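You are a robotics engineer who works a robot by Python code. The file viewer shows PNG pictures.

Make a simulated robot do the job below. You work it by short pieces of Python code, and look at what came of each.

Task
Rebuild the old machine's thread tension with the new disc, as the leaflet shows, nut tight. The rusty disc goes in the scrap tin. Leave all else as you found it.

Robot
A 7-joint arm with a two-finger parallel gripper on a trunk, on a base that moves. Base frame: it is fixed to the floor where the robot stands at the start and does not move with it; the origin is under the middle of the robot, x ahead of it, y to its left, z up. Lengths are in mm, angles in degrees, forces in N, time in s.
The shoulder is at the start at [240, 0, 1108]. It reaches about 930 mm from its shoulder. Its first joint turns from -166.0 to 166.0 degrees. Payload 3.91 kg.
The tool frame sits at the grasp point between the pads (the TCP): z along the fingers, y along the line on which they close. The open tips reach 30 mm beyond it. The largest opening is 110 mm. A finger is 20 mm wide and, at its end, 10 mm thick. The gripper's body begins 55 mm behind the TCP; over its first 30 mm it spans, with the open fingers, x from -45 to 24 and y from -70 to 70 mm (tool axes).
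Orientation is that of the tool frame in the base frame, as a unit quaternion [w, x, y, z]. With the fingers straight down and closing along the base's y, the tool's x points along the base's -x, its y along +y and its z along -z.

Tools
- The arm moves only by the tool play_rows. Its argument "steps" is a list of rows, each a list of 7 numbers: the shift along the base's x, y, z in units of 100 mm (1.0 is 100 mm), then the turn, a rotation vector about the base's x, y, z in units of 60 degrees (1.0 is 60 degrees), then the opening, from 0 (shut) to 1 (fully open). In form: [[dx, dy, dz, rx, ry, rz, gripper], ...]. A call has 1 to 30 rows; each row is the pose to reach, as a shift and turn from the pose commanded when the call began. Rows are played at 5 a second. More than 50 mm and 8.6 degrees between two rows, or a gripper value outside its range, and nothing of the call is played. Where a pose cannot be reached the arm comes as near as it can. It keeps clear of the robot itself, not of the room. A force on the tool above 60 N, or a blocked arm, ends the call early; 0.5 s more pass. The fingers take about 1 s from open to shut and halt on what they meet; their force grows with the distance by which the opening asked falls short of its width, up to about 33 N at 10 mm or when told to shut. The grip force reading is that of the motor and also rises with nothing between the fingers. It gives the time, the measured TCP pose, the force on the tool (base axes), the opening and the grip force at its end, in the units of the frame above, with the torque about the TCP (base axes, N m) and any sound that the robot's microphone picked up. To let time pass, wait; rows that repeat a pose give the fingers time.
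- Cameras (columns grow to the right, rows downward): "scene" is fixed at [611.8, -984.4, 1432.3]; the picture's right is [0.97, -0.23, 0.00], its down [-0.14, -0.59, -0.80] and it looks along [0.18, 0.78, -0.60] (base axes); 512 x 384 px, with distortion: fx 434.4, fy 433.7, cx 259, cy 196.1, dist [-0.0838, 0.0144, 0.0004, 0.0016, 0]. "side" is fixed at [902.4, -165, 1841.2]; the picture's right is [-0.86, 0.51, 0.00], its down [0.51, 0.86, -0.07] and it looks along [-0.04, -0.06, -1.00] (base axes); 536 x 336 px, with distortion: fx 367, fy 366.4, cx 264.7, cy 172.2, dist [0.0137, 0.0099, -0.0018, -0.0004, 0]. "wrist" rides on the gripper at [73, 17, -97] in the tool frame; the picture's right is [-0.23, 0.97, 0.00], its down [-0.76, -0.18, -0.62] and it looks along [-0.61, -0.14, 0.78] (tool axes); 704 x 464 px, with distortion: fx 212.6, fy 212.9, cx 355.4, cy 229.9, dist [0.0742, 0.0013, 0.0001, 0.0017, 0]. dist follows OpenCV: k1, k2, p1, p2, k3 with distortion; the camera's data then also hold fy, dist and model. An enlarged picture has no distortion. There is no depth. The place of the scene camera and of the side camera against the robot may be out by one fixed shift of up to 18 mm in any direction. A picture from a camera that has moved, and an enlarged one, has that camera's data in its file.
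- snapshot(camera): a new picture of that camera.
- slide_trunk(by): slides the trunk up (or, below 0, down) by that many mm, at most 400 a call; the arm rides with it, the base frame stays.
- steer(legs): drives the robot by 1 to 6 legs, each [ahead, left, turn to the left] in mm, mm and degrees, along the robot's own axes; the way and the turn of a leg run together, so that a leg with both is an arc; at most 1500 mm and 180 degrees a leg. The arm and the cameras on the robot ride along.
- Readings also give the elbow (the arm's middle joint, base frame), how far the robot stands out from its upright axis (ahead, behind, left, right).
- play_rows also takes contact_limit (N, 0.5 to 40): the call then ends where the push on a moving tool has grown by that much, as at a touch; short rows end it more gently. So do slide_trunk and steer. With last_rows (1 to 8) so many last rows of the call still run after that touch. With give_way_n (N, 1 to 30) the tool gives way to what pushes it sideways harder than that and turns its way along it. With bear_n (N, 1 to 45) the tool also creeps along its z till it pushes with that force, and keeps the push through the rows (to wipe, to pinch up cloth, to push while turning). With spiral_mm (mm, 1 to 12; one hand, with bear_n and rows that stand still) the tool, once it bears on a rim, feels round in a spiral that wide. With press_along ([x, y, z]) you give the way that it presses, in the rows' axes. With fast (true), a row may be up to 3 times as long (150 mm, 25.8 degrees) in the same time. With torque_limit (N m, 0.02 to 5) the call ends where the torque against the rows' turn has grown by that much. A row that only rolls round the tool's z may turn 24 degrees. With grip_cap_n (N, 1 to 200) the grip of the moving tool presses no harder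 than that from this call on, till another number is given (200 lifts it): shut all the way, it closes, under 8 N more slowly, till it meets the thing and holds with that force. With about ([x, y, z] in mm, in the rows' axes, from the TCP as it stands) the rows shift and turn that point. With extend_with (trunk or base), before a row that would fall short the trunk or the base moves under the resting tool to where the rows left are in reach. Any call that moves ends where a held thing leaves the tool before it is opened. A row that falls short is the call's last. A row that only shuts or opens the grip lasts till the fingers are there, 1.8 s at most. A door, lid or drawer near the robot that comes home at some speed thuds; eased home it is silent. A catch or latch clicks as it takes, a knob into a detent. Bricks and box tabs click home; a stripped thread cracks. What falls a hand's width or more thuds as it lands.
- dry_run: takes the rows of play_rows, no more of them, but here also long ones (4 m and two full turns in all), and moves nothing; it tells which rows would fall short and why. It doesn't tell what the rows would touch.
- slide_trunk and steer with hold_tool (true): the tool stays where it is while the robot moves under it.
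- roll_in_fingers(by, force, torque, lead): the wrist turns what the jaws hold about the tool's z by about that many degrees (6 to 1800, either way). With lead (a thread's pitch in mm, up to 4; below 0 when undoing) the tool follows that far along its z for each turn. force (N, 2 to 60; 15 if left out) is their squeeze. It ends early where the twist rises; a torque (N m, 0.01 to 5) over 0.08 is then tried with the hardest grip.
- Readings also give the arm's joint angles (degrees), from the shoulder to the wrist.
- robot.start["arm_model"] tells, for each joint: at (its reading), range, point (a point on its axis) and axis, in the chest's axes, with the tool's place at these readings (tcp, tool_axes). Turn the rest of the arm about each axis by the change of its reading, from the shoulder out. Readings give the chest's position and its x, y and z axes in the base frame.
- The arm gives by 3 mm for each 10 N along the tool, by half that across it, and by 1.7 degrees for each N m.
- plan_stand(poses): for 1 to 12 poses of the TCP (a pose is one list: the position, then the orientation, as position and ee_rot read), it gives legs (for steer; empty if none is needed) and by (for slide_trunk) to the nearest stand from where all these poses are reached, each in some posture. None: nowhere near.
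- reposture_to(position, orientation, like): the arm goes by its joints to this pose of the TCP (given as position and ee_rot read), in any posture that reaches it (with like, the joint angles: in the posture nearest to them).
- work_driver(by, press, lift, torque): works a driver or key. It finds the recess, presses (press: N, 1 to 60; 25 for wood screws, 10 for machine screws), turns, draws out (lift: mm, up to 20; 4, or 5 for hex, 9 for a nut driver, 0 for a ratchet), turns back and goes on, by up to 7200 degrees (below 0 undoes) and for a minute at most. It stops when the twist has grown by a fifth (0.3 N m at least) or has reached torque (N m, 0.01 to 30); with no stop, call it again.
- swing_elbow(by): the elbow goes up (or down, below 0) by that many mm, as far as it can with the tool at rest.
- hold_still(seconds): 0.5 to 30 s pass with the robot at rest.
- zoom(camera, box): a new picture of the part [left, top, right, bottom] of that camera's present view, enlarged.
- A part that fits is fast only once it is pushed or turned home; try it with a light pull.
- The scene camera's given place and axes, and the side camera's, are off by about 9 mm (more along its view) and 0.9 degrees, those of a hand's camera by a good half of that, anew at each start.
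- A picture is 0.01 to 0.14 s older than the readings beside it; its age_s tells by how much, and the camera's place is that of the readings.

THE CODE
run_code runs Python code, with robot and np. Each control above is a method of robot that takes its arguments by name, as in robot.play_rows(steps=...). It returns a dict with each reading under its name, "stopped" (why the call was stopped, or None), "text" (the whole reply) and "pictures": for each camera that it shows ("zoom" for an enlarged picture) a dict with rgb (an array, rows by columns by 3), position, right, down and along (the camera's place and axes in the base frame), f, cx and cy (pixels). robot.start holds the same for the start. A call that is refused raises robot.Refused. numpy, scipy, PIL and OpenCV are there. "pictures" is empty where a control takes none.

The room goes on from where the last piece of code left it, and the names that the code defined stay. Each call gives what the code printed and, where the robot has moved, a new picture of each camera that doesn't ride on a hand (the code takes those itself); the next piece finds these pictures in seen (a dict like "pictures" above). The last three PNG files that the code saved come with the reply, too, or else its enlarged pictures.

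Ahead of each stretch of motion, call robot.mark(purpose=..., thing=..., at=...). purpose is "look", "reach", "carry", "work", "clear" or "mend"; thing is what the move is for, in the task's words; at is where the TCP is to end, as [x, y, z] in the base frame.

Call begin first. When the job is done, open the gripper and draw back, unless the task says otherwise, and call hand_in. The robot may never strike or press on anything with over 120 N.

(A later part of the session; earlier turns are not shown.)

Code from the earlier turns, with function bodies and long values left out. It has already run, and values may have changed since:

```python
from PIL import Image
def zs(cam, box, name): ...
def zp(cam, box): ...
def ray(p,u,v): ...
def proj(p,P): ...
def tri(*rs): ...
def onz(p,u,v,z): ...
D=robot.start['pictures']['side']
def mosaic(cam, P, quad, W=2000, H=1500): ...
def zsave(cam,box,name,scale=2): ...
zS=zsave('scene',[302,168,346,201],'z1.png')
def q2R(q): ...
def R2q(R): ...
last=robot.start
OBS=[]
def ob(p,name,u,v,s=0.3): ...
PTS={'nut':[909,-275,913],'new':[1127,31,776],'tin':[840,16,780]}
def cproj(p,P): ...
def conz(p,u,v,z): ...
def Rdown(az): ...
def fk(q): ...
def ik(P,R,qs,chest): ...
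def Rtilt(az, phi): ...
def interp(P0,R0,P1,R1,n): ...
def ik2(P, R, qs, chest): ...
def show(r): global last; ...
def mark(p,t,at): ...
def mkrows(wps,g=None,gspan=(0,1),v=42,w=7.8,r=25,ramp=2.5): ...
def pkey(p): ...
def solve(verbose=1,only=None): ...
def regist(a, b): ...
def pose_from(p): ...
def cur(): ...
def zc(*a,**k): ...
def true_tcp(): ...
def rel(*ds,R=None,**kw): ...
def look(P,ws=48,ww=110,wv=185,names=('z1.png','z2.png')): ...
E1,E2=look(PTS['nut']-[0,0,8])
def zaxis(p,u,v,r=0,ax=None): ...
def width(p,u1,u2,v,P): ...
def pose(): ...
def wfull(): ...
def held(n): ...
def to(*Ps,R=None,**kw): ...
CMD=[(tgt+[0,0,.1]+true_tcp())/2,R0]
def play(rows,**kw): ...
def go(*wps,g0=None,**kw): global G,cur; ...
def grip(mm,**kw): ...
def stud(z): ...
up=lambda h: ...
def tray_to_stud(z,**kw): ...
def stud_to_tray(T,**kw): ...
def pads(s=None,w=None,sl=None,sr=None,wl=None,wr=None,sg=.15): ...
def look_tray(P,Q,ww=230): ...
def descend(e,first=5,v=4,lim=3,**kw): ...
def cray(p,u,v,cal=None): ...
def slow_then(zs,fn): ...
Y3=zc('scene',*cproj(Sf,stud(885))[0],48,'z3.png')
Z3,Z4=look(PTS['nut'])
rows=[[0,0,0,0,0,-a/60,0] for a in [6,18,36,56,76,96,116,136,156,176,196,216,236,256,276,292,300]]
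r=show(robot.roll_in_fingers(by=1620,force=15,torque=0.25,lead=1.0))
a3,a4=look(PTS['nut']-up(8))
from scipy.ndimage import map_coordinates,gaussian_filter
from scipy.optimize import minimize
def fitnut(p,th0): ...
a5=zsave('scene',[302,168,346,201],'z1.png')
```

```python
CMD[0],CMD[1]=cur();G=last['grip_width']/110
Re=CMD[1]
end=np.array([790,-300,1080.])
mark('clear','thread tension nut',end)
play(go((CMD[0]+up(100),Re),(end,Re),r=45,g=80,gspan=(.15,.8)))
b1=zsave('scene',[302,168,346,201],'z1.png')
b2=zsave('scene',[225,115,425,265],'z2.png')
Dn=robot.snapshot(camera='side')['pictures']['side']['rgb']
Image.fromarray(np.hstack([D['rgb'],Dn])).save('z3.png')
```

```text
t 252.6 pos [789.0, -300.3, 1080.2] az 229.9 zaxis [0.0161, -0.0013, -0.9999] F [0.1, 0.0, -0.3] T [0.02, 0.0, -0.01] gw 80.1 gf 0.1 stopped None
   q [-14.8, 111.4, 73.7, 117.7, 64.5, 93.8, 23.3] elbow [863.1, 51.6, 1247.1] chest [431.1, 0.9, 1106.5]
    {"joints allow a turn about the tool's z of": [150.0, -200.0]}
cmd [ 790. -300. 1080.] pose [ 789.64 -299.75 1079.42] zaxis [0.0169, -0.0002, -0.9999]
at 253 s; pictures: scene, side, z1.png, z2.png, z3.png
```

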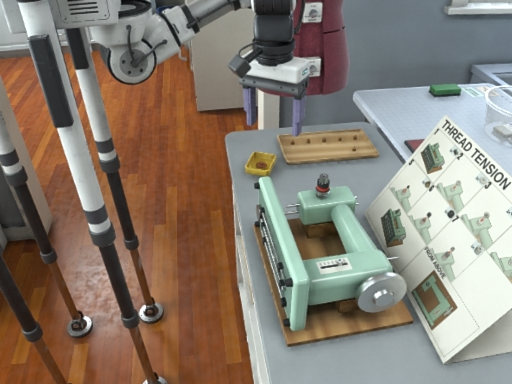

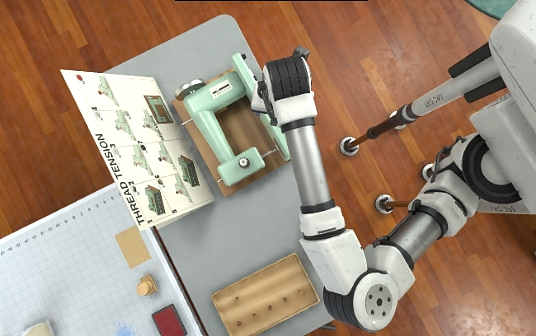

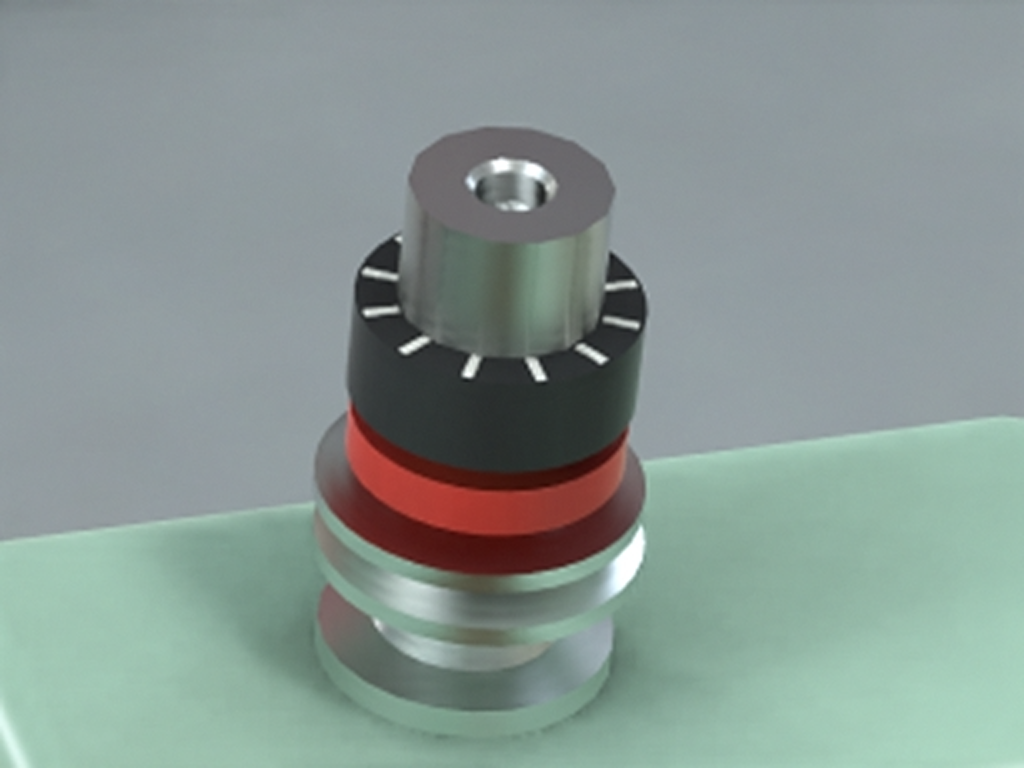

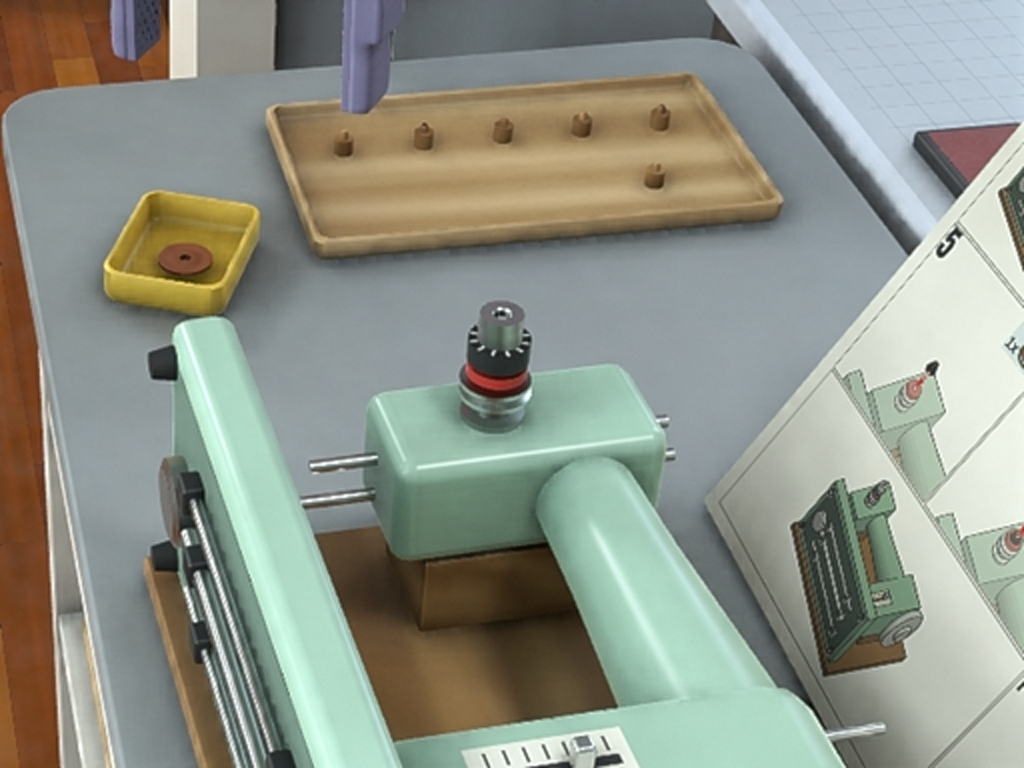

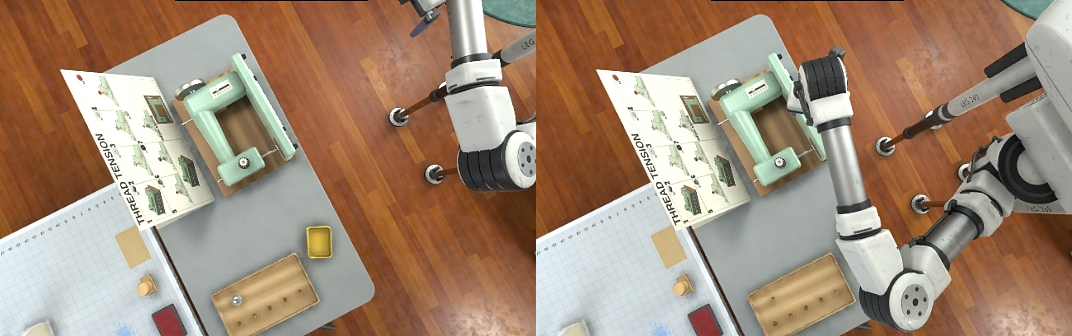

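Request:
hand_in()

```text
Handed in.
```

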